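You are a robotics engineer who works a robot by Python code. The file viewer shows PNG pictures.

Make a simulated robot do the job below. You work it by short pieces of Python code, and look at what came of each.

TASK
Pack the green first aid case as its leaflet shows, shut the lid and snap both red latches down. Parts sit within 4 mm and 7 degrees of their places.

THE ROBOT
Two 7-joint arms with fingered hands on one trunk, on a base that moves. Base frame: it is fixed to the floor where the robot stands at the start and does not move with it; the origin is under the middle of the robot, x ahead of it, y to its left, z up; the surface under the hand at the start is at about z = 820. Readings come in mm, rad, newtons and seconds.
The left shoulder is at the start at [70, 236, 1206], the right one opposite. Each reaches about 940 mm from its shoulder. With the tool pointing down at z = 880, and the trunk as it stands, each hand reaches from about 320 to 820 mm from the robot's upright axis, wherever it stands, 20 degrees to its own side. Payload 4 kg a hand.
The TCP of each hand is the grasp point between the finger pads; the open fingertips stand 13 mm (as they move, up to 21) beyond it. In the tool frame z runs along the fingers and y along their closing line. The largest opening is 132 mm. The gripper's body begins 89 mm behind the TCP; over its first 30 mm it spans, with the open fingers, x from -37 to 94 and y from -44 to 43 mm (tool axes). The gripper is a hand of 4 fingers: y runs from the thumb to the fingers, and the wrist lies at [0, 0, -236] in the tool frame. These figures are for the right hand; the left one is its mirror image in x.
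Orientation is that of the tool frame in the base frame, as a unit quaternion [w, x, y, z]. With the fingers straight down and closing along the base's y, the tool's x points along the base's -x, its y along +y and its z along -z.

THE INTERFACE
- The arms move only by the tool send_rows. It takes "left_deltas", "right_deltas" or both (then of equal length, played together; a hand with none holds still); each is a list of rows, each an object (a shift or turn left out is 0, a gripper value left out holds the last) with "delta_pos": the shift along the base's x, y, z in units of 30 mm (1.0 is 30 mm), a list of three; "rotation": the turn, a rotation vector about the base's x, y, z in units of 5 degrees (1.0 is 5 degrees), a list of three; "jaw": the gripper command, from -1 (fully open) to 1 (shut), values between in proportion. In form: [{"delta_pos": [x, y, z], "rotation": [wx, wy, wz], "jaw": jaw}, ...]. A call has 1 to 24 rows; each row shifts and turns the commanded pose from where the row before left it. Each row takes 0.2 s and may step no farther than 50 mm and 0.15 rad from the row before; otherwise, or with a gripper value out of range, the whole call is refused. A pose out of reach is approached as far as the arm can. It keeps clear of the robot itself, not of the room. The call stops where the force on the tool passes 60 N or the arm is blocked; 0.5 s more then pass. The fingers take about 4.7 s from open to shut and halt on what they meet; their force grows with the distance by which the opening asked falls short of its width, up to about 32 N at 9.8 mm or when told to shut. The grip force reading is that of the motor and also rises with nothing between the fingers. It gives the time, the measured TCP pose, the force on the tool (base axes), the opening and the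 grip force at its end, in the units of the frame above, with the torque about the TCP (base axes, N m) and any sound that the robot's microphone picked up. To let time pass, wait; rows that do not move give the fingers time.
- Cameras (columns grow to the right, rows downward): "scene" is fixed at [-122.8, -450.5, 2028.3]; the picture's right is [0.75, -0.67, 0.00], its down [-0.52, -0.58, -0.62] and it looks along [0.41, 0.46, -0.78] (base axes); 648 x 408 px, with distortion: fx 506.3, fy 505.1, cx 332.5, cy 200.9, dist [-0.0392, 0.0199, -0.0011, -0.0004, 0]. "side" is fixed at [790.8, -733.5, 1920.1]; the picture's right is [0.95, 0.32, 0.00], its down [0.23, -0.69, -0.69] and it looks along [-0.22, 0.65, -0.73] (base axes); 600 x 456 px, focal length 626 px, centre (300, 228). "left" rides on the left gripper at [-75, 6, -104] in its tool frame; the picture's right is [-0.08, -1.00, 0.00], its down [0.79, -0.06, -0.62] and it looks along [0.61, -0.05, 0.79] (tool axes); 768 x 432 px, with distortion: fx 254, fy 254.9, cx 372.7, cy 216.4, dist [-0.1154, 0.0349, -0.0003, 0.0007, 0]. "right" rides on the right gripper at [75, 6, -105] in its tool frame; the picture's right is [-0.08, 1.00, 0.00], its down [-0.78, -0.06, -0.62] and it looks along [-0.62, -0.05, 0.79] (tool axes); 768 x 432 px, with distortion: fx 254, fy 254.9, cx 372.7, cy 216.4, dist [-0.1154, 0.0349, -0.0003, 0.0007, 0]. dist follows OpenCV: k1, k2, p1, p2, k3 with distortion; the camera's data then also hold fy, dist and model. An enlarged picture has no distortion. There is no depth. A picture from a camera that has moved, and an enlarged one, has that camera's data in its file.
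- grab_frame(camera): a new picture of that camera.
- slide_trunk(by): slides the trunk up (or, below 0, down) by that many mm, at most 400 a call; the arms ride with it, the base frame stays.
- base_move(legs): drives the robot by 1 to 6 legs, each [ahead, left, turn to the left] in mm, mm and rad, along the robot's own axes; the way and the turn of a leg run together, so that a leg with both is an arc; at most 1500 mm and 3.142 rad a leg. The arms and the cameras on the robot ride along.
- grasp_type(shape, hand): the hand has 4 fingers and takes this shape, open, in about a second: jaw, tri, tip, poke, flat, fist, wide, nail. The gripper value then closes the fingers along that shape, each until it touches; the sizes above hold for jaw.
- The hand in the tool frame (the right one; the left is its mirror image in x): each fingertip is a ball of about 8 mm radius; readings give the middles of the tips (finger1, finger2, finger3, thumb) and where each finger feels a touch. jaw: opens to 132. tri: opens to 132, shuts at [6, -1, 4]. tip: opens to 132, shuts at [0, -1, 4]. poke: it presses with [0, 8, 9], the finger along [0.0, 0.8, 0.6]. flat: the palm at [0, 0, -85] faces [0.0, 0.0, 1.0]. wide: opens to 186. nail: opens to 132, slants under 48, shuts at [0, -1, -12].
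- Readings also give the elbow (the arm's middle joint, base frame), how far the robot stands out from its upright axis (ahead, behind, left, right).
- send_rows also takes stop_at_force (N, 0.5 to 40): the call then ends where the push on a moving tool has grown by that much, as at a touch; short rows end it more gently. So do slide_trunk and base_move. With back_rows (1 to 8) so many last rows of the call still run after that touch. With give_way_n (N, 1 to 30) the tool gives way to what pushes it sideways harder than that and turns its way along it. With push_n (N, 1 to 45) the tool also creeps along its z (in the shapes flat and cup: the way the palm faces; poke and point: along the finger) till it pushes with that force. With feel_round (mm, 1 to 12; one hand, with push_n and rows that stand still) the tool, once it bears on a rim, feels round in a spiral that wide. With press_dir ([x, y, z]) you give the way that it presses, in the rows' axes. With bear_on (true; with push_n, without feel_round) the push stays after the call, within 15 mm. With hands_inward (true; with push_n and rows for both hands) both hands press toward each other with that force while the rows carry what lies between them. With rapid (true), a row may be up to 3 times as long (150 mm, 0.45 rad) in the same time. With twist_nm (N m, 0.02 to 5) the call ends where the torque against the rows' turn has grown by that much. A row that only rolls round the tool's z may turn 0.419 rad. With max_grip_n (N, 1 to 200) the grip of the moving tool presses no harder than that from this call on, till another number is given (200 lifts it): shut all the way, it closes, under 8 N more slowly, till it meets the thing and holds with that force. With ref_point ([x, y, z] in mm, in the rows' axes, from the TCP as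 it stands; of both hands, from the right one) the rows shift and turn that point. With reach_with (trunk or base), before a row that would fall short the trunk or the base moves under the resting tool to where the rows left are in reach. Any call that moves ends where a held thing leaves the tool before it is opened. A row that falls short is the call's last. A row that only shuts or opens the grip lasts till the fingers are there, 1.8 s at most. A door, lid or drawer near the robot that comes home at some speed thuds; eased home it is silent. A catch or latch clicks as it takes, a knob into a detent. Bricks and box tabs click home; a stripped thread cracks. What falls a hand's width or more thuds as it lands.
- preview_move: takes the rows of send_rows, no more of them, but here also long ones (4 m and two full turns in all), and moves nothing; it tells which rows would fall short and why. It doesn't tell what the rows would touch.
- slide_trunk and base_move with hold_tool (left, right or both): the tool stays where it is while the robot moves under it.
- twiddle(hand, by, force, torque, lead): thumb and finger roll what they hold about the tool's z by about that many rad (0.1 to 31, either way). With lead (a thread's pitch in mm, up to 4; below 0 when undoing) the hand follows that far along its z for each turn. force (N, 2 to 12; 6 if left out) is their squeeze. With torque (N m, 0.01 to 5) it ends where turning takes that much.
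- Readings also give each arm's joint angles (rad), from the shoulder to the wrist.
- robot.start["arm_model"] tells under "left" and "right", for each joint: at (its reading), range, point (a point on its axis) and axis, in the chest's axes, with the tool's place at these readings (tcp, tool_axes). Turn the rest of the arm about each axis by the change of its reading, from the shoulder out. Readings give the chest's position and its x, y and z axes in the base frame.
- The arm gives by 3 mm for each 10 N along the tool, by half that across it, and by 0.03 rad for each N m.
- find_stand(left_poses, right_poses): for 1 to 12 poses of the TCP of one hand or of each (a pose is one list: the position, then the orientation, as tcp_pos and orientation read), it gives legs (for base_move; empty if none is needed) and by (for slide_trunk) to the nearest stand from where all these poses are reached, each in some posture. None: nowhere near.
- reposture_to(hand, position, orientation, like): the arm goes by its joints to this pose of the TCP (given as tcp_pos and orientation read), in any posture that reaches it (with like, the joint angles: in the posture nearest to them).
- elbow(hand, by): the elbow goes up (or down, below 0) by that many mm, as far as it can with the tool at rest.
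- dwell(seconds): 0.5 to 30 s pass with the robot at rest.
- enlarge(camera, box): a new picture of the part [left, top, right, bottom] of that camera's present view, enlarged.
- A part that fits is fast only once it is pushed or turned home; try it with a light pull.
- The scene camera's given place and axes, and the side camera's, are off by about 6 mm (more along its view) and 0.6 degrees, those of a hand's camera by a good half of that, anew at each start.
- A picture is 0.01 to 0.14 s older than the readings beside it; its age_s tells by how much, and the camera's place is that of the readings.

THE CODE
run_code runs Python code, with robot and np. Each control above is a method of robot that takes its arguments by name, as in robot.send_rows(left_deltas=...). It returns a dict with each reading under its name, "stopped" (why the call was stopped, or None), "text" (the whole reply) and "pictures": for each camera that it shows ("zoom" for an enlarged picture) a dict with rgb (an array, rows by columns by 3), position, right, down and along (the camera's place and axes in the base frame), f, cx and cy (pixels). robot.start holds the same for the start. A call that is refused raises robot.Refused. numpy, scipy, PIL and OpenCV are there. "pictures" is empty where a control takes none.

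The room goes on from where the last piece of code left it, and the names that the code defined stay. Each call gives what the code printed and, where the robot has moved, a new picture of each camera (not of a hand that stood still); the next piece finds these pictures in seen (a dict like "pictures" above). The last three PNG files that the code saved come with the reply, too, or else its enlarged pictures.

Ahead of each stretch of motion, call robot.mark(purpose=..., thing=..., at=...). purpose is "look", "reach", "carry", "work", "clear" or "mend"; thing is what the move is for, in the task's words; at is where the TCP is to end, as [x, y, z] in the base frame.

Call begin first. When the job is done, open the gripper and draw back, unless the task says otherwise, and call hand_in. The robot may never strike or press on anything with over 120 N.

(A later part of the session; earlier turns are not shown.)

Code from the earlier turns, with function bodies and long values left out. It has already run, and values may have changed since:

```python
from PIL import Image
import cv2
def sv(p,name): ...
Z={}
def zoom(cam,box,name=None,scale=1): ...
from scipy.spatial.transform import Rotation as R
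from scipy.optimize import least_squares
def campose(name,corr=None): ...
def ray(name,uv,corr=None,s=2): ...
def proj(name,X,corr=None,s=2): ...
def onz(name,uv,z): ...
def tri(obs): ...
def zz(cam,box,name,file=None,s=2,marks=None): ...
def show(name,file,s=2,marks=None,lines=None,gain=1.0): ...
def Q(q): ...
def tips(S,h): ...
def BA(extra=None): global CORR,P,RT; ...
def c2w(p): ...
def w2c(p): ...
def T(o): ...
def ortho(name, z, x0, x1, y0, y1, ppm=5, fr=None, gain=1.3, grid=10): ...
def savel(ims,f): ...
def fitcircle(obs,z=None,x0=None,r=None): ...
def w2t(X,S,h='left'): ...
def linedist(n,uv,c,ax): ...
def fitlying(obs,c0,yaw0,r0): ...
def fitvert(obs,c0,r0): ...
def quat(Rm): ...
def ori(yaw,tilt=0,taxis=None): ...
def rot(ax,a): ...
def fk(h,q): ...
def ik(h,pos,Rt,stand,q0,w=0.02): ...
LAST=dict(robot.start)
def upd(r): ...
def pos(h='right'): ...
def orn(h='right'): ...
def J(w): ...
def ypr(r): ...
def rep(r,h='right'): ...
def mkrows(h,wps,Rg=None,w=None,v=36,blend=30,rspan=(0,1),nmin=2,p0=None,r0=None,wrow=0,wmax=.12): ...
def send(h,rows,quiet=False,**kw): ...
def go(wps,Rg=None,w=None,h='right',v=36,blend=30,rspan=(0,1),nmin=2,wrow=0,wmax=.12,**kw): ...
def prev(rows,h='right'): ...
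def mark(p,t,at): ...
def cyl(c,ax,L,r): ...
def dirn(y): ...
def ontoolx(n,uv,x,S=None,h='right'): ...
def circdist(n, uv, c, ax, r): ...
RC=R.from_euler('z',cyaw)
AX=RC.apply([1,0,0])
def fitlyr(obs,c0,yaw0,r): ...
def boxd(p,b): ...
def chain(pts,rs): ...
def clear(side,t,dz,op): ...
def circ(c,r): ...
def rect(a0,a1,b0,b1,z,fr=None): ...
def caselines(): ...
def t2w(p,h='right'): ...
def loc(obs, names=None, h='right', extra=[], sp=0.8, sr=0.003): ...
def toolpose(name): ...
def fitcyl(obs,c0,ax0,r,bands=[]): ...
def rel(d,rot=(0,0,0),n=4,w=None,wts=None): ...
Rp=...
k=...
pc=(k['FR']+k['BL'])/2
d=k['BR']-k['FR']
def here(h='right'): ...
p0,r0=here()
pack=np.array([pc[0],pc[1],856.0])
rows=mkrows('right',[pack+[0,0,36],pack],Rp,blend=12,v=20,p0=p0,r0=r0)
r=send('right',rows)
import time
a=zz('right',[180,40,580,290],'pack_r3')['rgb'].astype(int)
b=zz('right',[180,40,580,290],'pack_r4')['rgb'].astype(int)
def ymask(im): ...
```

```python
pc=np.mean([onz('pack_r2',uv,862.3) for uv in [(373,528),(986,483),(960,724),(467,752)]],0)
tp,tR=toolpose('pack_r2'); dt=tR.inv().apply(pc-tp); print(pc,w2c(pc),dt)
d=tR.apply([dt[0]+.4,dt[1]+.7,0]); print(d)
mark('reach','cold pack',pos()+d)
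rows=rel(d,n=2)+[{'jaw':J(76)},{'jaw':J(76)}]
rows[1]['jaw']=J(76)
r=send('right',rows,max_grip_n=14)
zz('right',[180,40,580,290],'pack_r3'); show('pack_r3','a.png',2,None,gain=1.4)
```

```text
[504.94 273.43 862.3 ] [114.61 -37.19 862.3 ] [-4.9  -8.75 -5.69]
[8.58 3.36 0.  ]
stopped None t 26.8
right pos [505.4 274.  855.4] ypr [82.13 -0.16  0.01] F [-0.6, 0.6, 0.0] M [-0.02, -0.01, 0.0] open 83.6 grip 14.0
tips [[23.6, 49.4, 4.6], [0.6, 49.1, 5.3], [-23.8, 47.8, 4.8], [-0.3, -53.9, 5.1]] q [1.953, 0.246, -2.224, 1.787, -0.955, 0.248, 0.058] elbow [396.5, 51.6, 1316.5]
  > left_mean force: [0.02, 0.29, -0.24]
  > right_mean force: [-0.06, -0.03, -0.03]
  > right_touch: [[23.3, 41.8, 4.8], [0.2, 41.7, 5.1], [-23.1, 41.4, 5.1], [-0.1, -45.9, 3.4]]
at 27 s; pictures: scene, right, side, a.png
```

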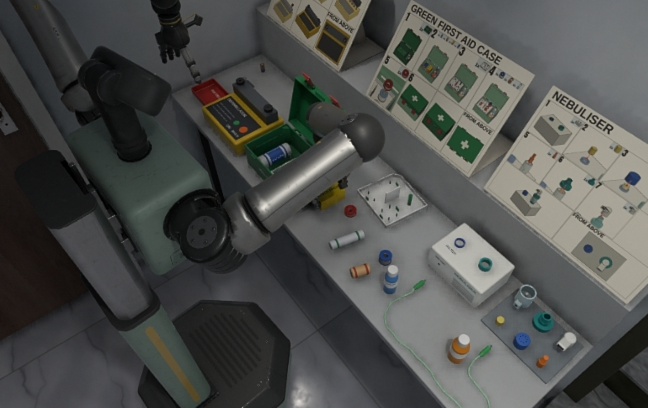

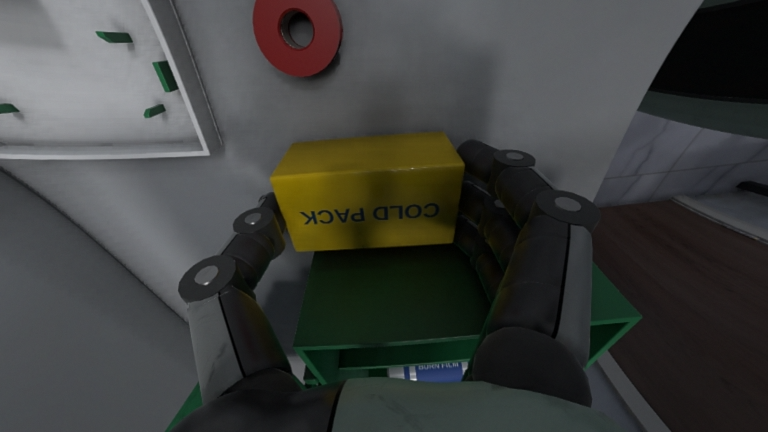

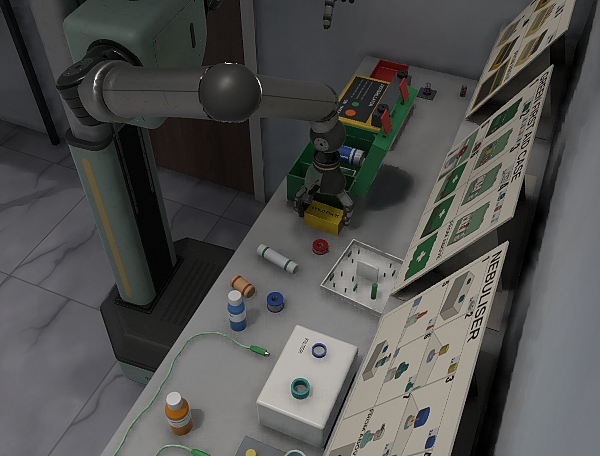

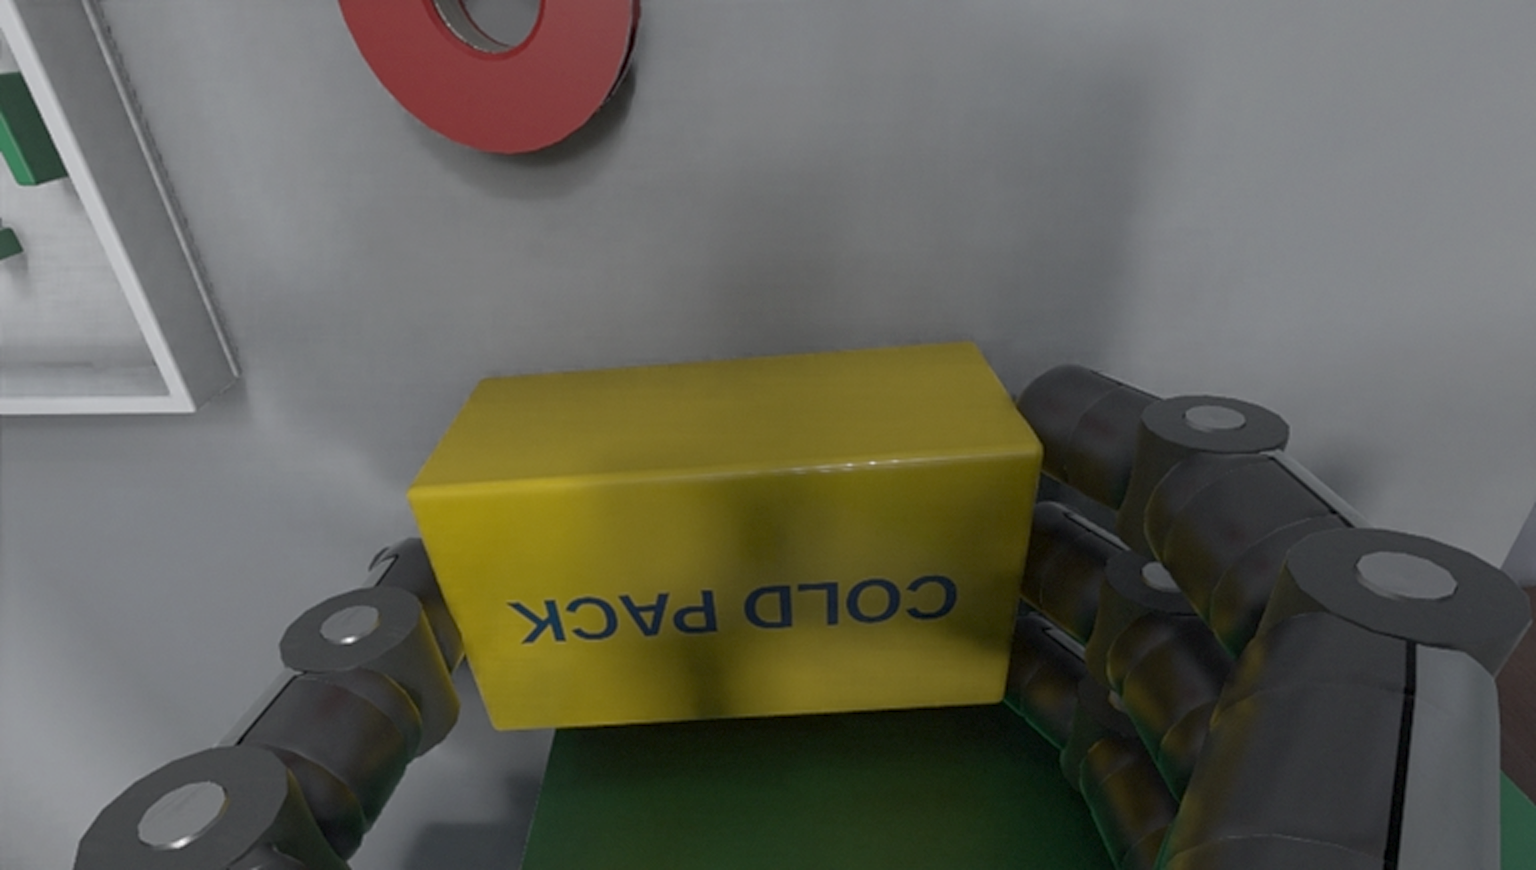

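```python
cs=np.array([onz('pack_r3',uv,862.3) for uv in [(407,492),(1044,447),(1005,702),(497,731)]]); tp,tR=toolpose('pack_r3'); ct=tR.inv().apply(cs-tp); print(ct)
pack_t=ct.mean(0); e=(ct[1]-ct[0]+ct[2]-ct[3]); pyaw=np.degrees(np.arctan2(e[0],e[1])); print(pack_t,pyaw)
Rp2=ori(85.5-pyaw)
tgt=c2w([79.25,124.0,826+42.5])-Rp2.apply(pack_t); print(tgt)
mark('carry','cold pack',tgt)
p0,r0=here()
rows=mkrows('right',[p0+[-6,-5,45],[478,268,972],[tgt[0],tgt[1],972],tgt+[0,0,20]],Rp2,blend=[25,28,45],rspan=(.3,.7),v=32,p0=p0,r0=r0)
prev(rows)
r=send('right',rows)
def boxlines(c,Rr,hx,hy,z0,z1):
    L=[c+Rr.apply([[hx,hy,z],[-hx,hy,z],[-hx,-hy,z],[hx,-hy,z],[hx,hy,z]]) for z in(z0,z1)]; return L
zz('right',[110,0,650,300],'pack_r4'); show('pack_r4','a.png',2,[P[k] for k in['pFL','pFR','pBL','pBR']],caselines(),gain=1.7)
zz('side',[285,120,385,196],'pack_s'); tp,tR=toolpose('pack_r4'); show('pack_s','b.png',2,None,caselines()[1:2]+boxlines(tp+tR.apply(pack_t),tR,23.4,43.5,0,42.5),gain=1.5)
```

```text
[[ 24.53 -44.86  -7.16]
 [ 24.63  41.15  -7.33]
 [-22.06  41.69  -7.29]
 [-22.25 -44.83  -7.12]]
[ 1.21 -1.71 -7.23] 0.09733813268622847
[480.72 438.24 861.27]
15 every row is in reach
right fingertips at the last pose, as now bent (base frame): [[431.0, 419.0, 876.0], [433.0, 442.0, 876.0], [435.0, 465.0, 876.0], [535.0, 433.0, 877.0]]
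stopped None t 30.2
right pos [480.  436.4 881.2] ypr [85.06  0.33  0.15] F [0.4, -0.1, -1.1] M [-0.01, -0.03, 0.0] open 79.6 grip 12.1
tips [[23.5, 47.5, 5.4], [-0.2, 46.8, 5.7], [-22.8, 47.0, 5.3], [-0.3, -53.9, 5.1]] q [1.946, -0.141, -2.086, 1.539, -1.016, 0.391, 0.204] elbow [393.4, 187.2, 1320.1]
  > right_touch: [[22.6, 41.1, 5.2], [0.4, 40.9, 5.0], [-22.8, 41.4, 5.7], [0.5, -47.2, 0.9]]
at 30 s; pictures: scene, right, side, a.png, b.png
```

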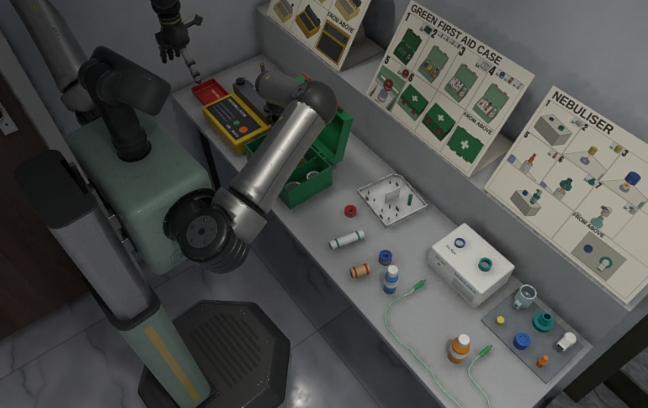

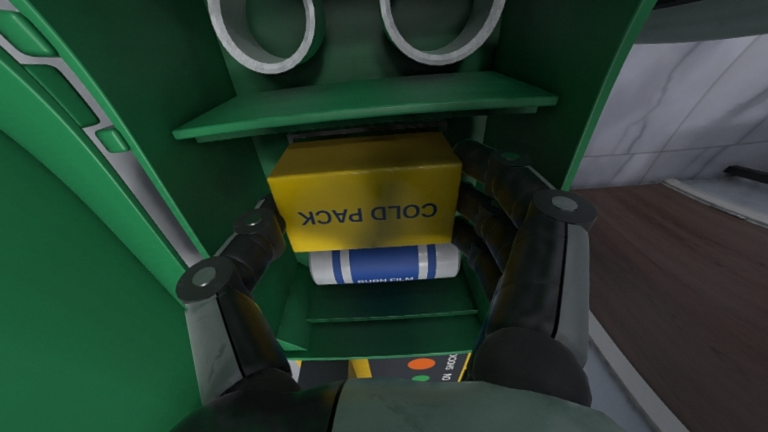

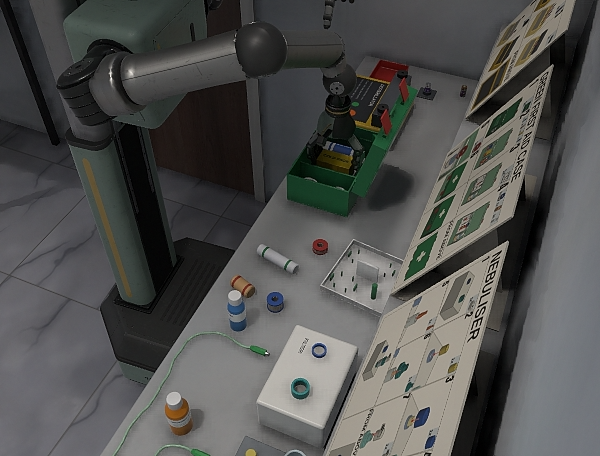

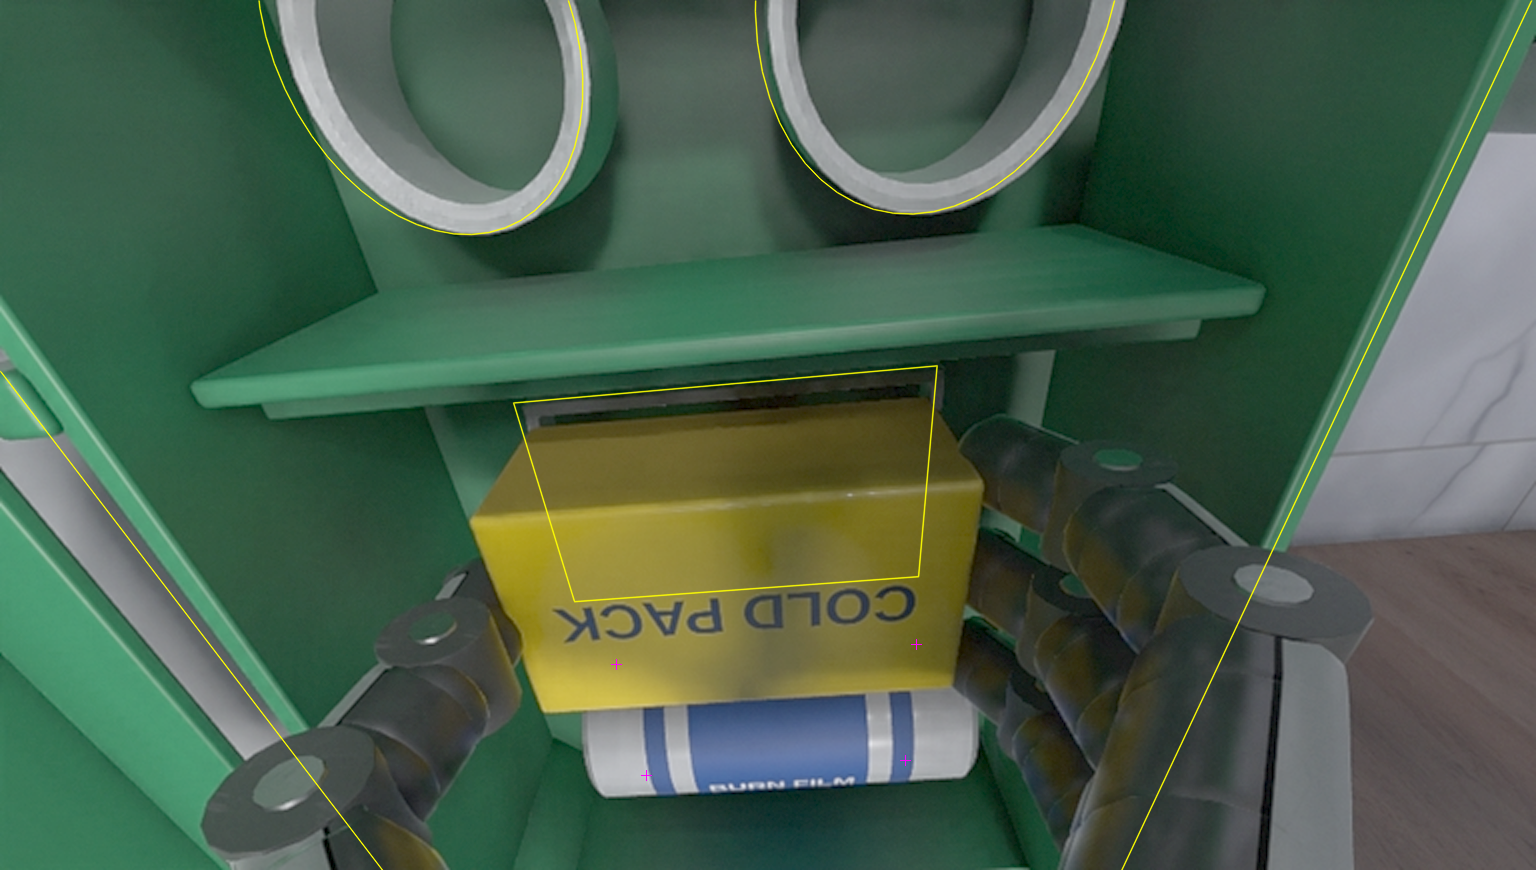

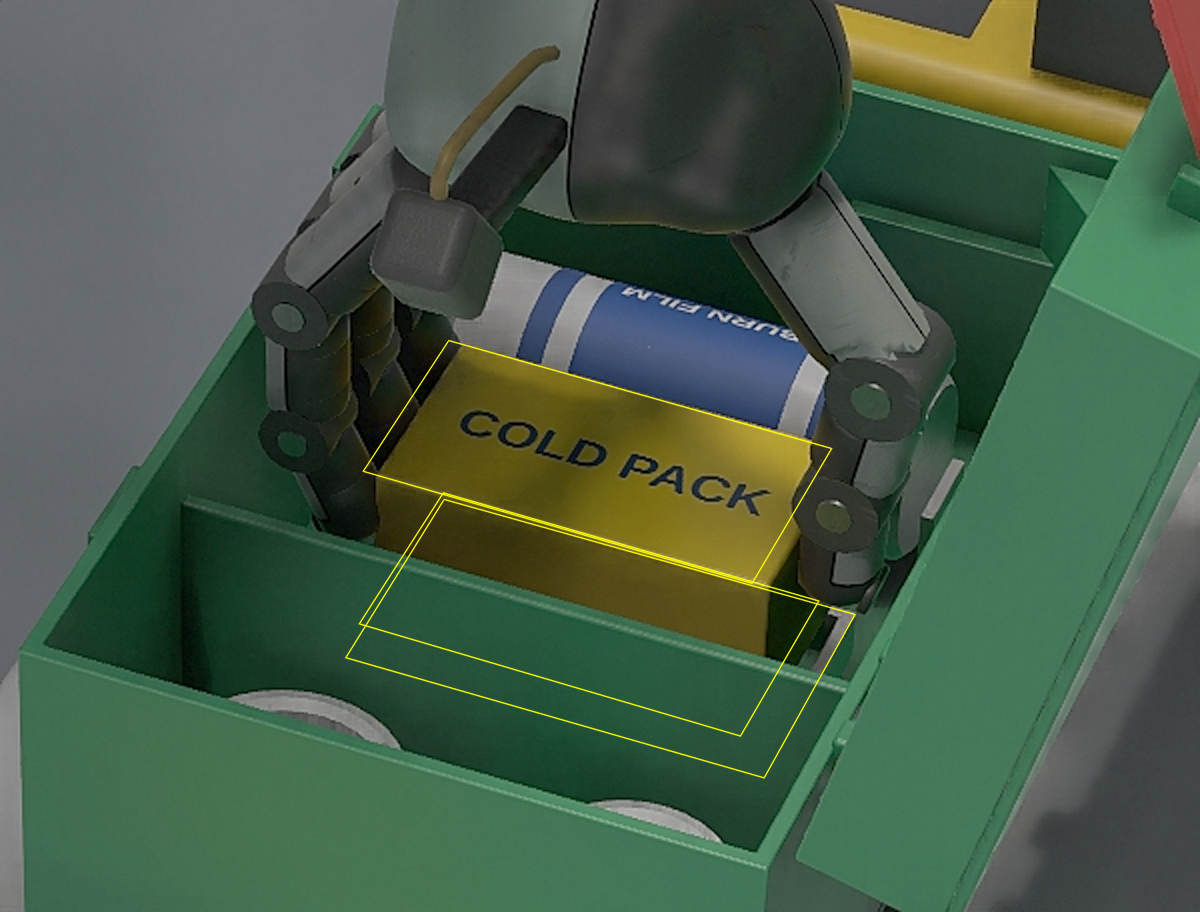

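```python
tp,tR=toolpose('pack_r4'); zt=tp[2]+7.2
fr=np.array([w2c(onz('pack_r4',uv,838.8)) for uv in [(523,405),(944,367)]]); print(fr)
bt=np.array([w2c(onz('pack_r4',uv,zt-42.5)) for uv in [(531,430),(927,399)]]); print(bt)
tt=np.array([w2c(onz('pack_r4',uv,zt)) for uv in [(470,519),(984,483),(952,686),(543,714)]]); print(tt)
print([w2c(onz('pack_s',uv,zt)) for uv in [(377,474),(768,587),(462,346)]])
print(w2c(tri({'pack_s':(377,474),'pack_r4':(984,483)})[0]),w2c(tri({'pack_s':(768,587),'pack_r4':(470,519)})[0]))
```

```text
[[124.84  96.76 838.8 ]
 [ 29.95  96.49 838.8 ]]
[[122.13 100.14 845.77]
 [ 34.85 100.76 845.77]]
[[121.2   99.13 888.27]
 [ 34.93  99.99 888.27]
 [ 35.39 145.84 888.27]
 [121.84 146.3  888.27]]
[array([ 36.25, 100.36, 888.27]), array([123.76,  99.31, 888.27]), array([ 37.03, 145.97, 888.27])]
[ 35.92  99.52 889.15] [122.84 100.88 886.05]
at 30 s; pictures: none, as the robot has not moved
```

```python
d=RC.apply([-1.1,1.3,0])
rows=rel(d+[0,0,-3],(0,0,.3),1)+rel([0,0,-20],wts=[5,5,4,3,2,2,2])
r=send('right',rows,stop_at_force=3)
zz('right',[180,40,580,290],'pack_r5'); show('pack_r5','a.png',2,None,caselines()[1:2],gain=2)
```

```text
stopped stopped in row 8 (right hand): the force on the tool changed by as much as was asked; the commanded pose now lies on the row's line, as far along as the tool got t 32.3
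right pos [478.7 439.7 862.3] ypr [85.54  0.26  0.4 ] F [-0.8, -0.8, -0.3] M [0.03, 0.03, -0.02] open 79.5 grip 11.5
tips [[23.5, 47.5, 5.4], [-0.2, 46.8, 5.7], [-22.8, 47.0, 5.3], [-0.3, -53.9, 5.1]] q [1.909, -0.159, -2.105, 1.518, -1.002, 0.367, 0.194] elbow [394.3, 192.1, 1305.9]
  > right_touch: [[22.9, 41.1, 4.7], [0.1, 40.8, 5.0], [-22.9, 41.3, 4.9], [-0.3, -47.0, 0.7]]
at 32 s; pictures: scene, right, side, a.png
```

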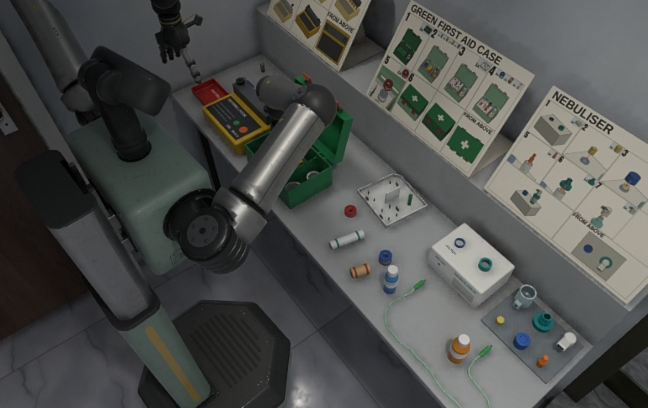

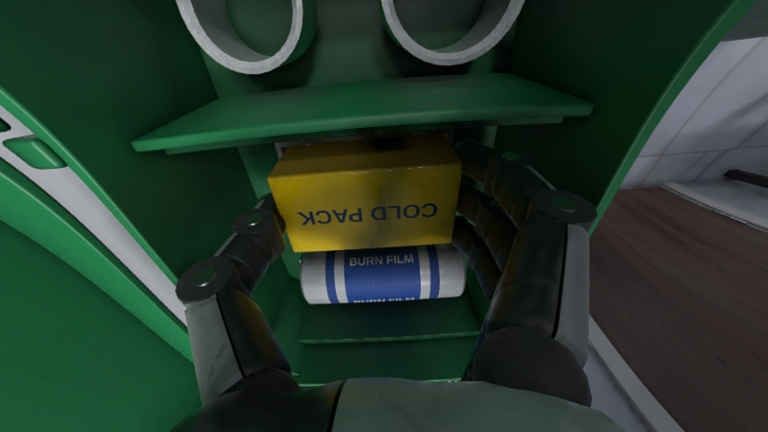

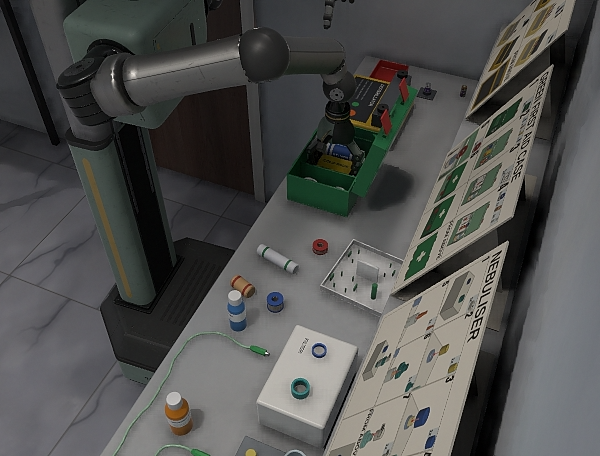

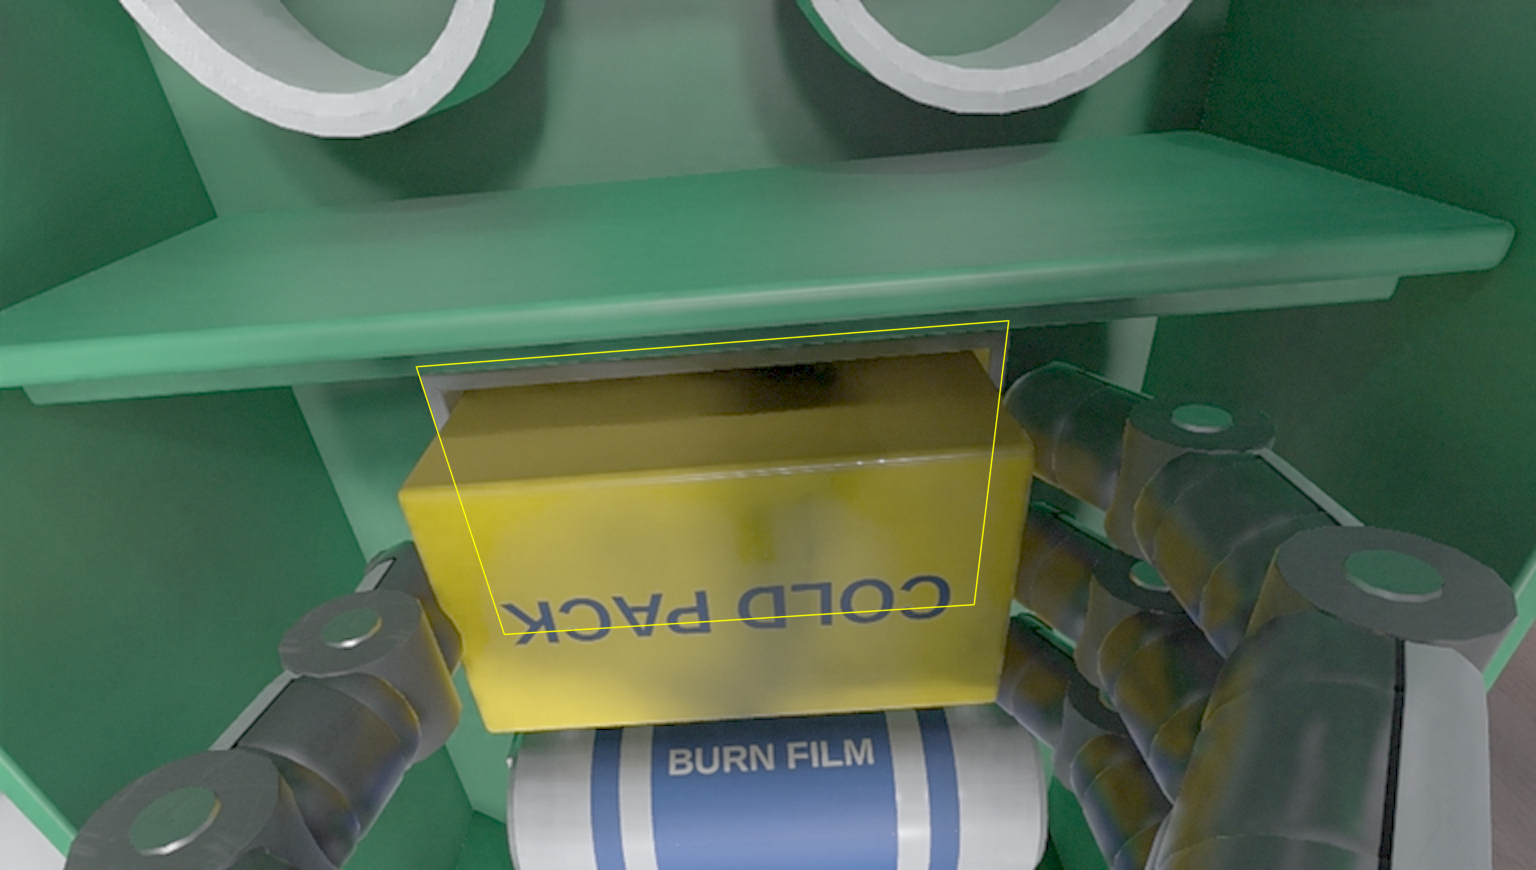

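```python
p0,r0=here()
mark('clear','cold pack',p0+[0,0,70])
rows=[{'jaw':J(95)},{'jaw':J(95)}]+rel([0,0,36],wts=[1,2,3])
r=send('right',rows)
if not r['stopped']:
    eye=np.array([422.6,-64.5,918.5])
    mark('reach','blue eye wash bottle',eye)
    p0,r0=here()
    rows=mkrows('right',[[p0[0],p0[1],985],eye+[0,0,68],eye+[0,0,26]],ori(-4.5),w=44,blend=[40,36],rspan=(.1,.95),wrow=3,v=40,p0=p0,r0=r0,wmax=.135)
    prev(rows)
    r=send('right',rows)
    zz('right',[230,60,530,280],'eye_r1'); show('eye_r1','a.png',2,None,[circ([422.6,-64.5,923.3],12.9),circ([422.6,-64.5,904.5],12.9),circ([422.6,-64.5,823],17.3)],gain=1.3)
    zz('side',[285,120,385,196],'pack_s'); show('pack_s','b.png',2,None,[rect(35.9,122.6,100.7,147.3,868.3)],gain=1.5)
```

```text
stopped None t 35.0
right pos [479.2 439.6 897.7] ypr [85.54  0.41  0.23] F [-1.0, 0.1, -0.2] M [0.02, 0.0, -0.03] open 95.3 grip 0.0
tips [[23.3, 54.9, 5.8], [0.4, 54.9, 5.1], [-22.5, 55.0, 4.9], [0.5, -57.1, 3.7]] q [1.97, -0.138, -2.058, 1.541, -1.042, 0.414, 0.194] elbow [389.3, 188.3, 1326.0]
19 every row is in reach
right fingertips at the last pose, as now bent (base frame): [[405.0, -9.0, 939.0], [428.0, -10.0, 940.0], [451.0, -12.0, 940.0], [419.0, -122.0, 941.0]]
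stopped None t 39.9
right pos [424.1 -64.5 944.7] ypr [-4.47 -0.12 -0.22] F [0.5, -0.6, -0.5] M [-0.03, 0.0, 0.03] open 44.5 grip 0.0
tips [[23.2, 29.4, 4.7], [-0.2, 30.3, 5.8], [-23.0, 30.2, 4.8], [-0.4, -30.6, 2.6]] q [2.395, 1.227, -2.395, 2.056, -1.426, 0.201, 0.808] elbow [178.0, -206.3, 1293.8]
at 40 s; pictures: scene, right, side, a.png, b.png
```

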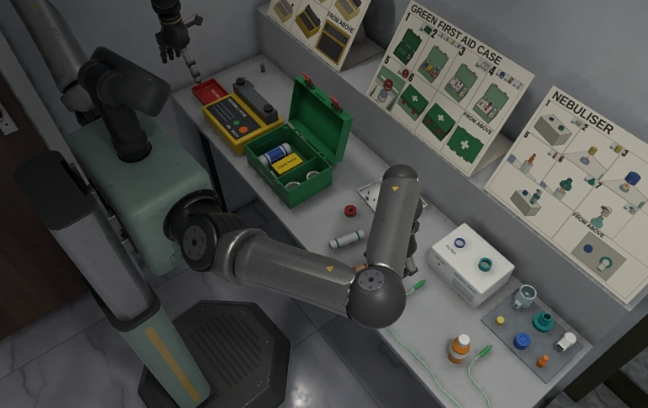

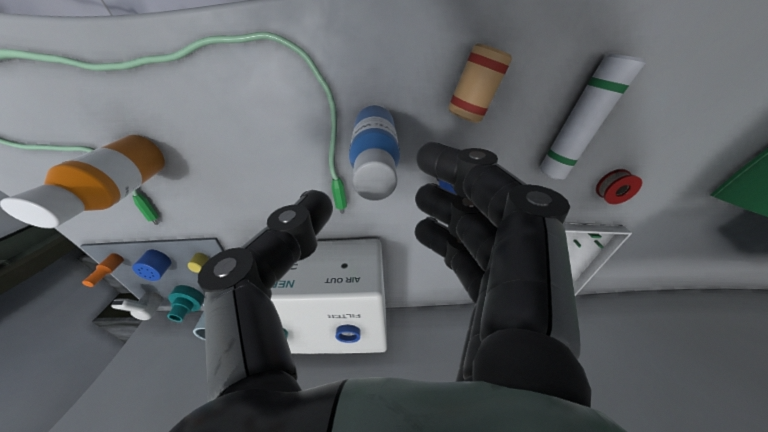

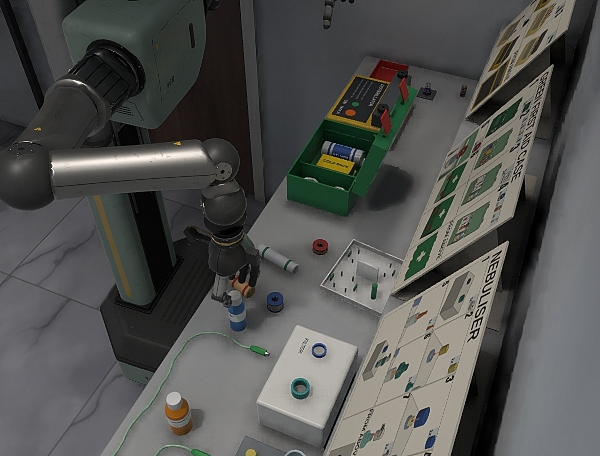

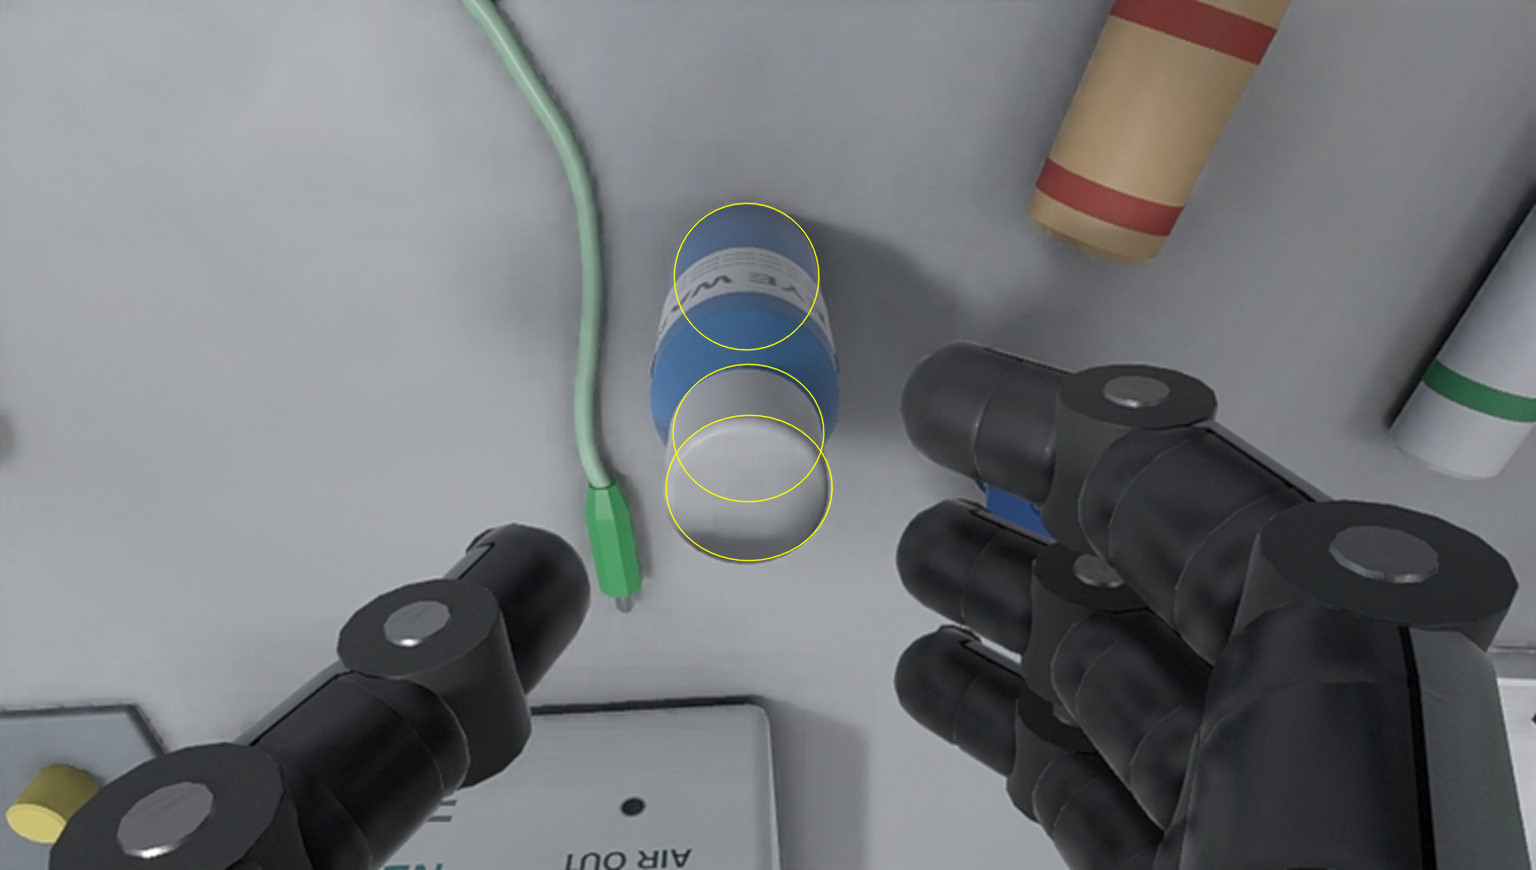

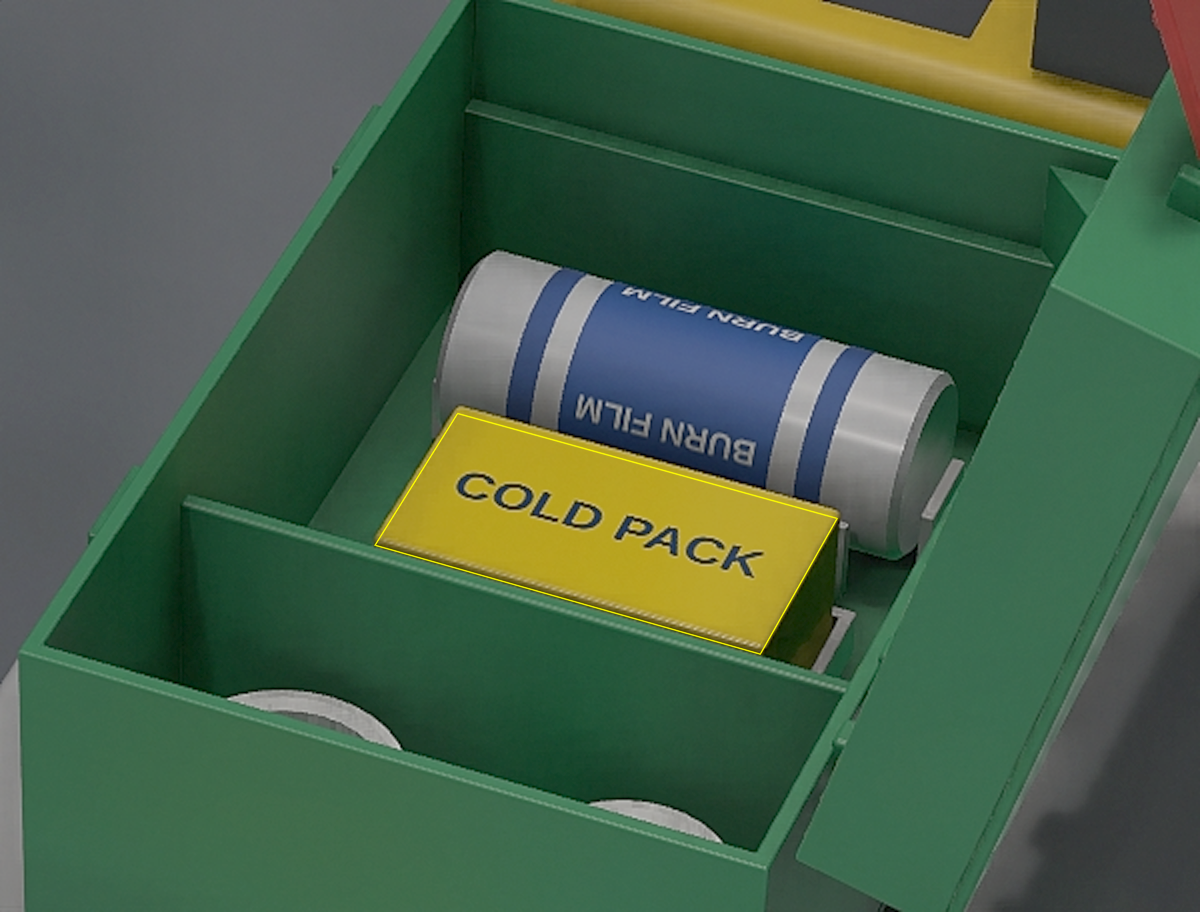

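```python
tp,tR=toolpose('eye_r1'); e=np.array([423.0,-64.8,919.0]); print(tp)
rows=mkrows('right',[e],ori(-4.5),v=14,p0=tp,r0=tR)+[{'jaw':J(12)},{'jaw':J(12)}]
r=send('right',rows,max_grip_n=16)
zz('right',[230,60,530,280],'eye_r2'); show('eye_r2','a.png',2,None,[circ([423,-64.8,923.3],12.9),circ([423,-64.8,823],17.3)],gain=1.3)
```

```text
[424.3  -65.77 946.02]
stopped None t 42.2
right pos [423.5 -65.5 918.7] ypr [-4.47 -0.11  0.12] F [0.1, -0.5, 2.0] M [0.0, 0.02, -0.02] open 18.8 grip 16.1
tips [[22.9, 9.0, 3.5], [0.0, 22.0, 5.9], [-23.2, 9.7, 2.4], [-0.8, -16.2, 2.1]] q [2.334, 1.243, -2.405, 2.058, -1.372, 0.148, 0.806] elbow [176.8, -209.9, 1279.9]
  > left_mean force: [0.06, -0.08, -0.12]
  > right_mean force: [-0.09, -0.19, 0.58]
  > right_touch: [-, [-0.3, 16.0, 5.5], -, [1.3, -8.9, 2.7]]
at 42 s; pictures: scene, right, side, a.png
```

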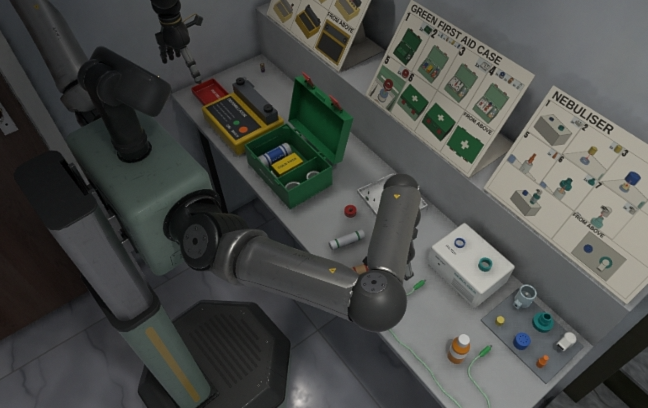

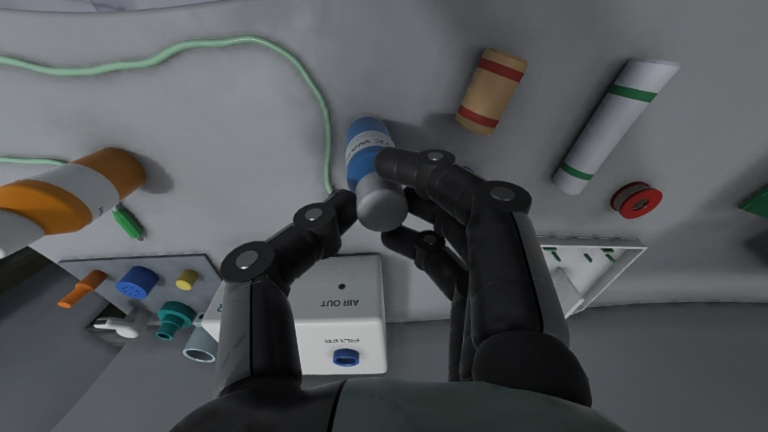

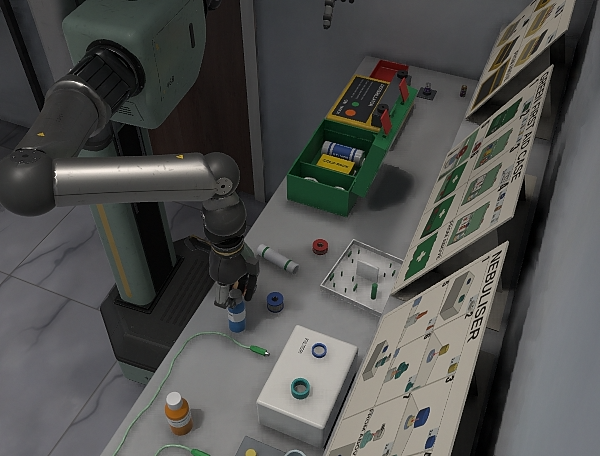

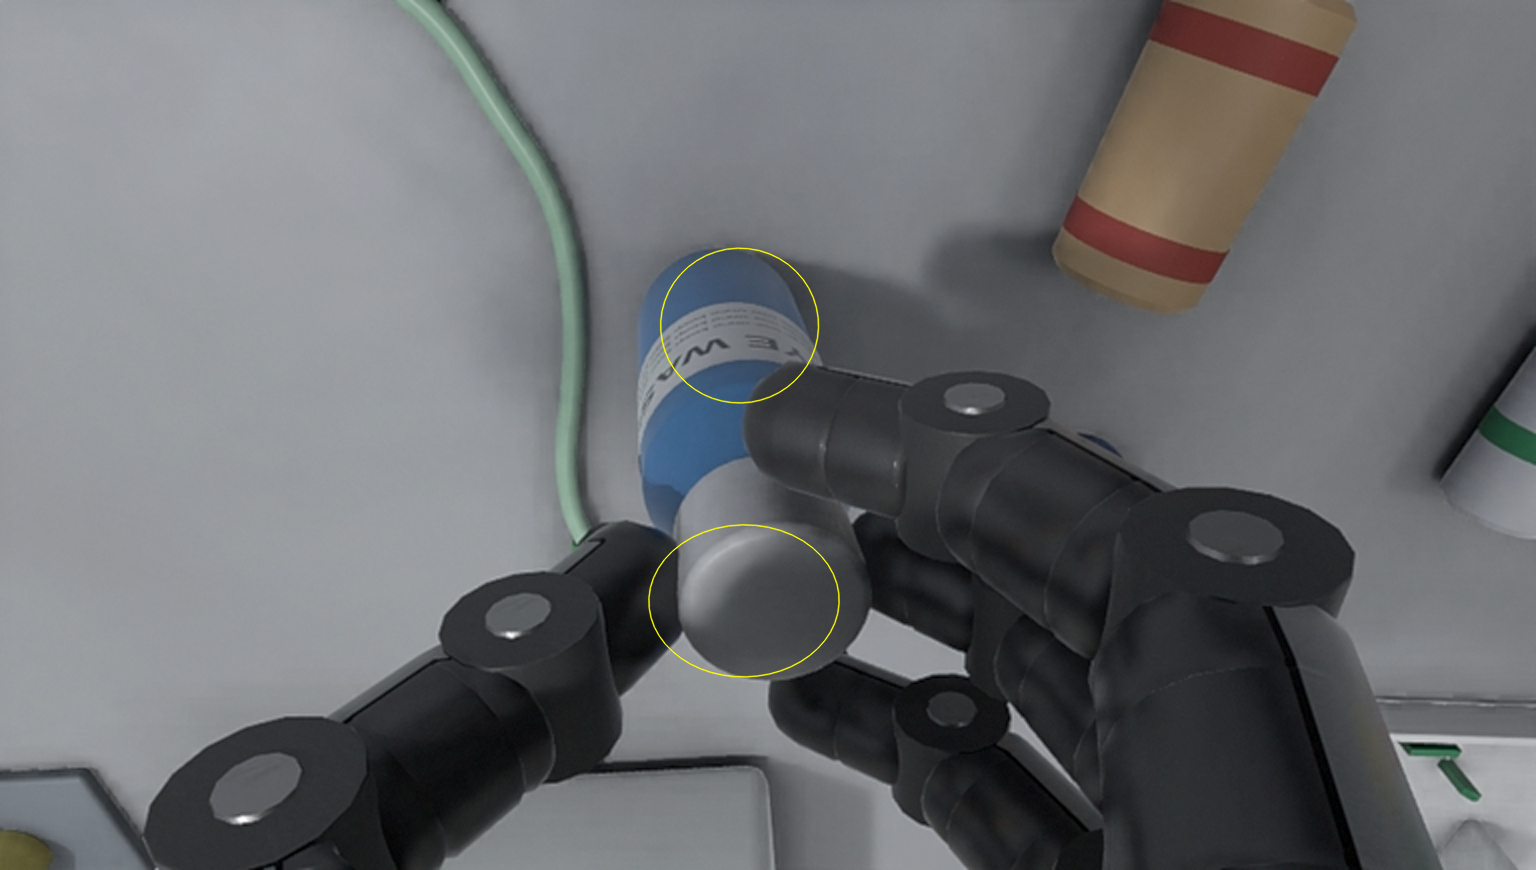

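```python
def fitbottle(obs,top0,bot0):
    # obs: (picture, uv, radius); axis through top (z fixed) and bottom (z fixed)
    def g(x): return np.array([x[0],x[1],top0[2]]),np.array([x[2],x[3],bot0[2]])
    def f(x):
        a,b=g(x); ax=(a-b)/np.linalg.norm(a-b); out=[]
        for n,uv,r in obs:
            if r==0:
                X=onz(n,uv,top0[2]); out+=list((X-a)[:2])
            else: out.append(linedist(n,uv,a,ax)-r)
        return out+list((x-x0)*.03)
    x0=np.array([top0[0],top0[1],bot0[0],bot0[1]],float); s=least_squares(f,x0); print('res',np.round(s.fun[:-4],1)); return g(s.x)
ringB=c2w([116.7,38.1,857.6]); ringF=c2w([41.3,38.4,857.6])
Rb=ori(-4.5,5,AX); cap_t=np.array([0,3.5,4.0])
tgt=ringB*[1,1,0]+[0,0,921]-Rb.apply(cap_t)
mark('carry','blue eye wash bottle',tgt)
p0,r0=here()
rows=mkrows('right',[p0+[0,0,70],[480,200,1035],tgt+[0,0,110],tgt+[0,0,88]],Rb,blend=[50,80,20],rspan=(.1,.9),v=34,p0=p0,r0=r0)
prev(rows)
r=send('right',rows)
zz('right',[230,30,530,260],'eye_r3'); show('eye_r3','a.png',2,None,caselines(),gain=1.6)
zz('side',[295,130,385,205],'eye_s'); show('eye_s','b.png',2,list(tips(LAST,'right')),caselines()[2:],gain=1.5)
zz('scene',[262,130,370,200],'eye_c'); show('eye_c','c.png',2,list(tips(LAST,'right')),caselines()[2:],gain=1.5)
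```

```text
18 every row is in reach
right fingertips at the last pose, as now bent (base frame): [[490.0, 357.0, 1009.0], [514.0, 368.0, 1007.0], [536.0, 354.0, 1009.0], [511.0, 330.0, 1008.0]]
stopped None t 47.0
right pos [ 510.6  345.2 1010.4] ypr [-4.58  0.31  4.92] F [-0.3, -0.3, -0.9] M [-0.02, 0.0, -0.02] open 15.0 grip 9.2
tips [[22.6, 10.0, 3.8], [0.5, 20.0, 5.4], [-23.5, 10.2, 4.1], [0.5, -18.6, 4.0]] q [2.129, 0.216, -1.96, 1.703, -1.141, 0.508, 1.588] elbow [369.4, 66.1, 1380.8]
  > right_touch: [-, [-0.3, 13.8, 5.8], -, [-0.2, -11.7, 3.8]]
at 47 s; pictures: scene, right, side, a.png, b.png, c.png
```

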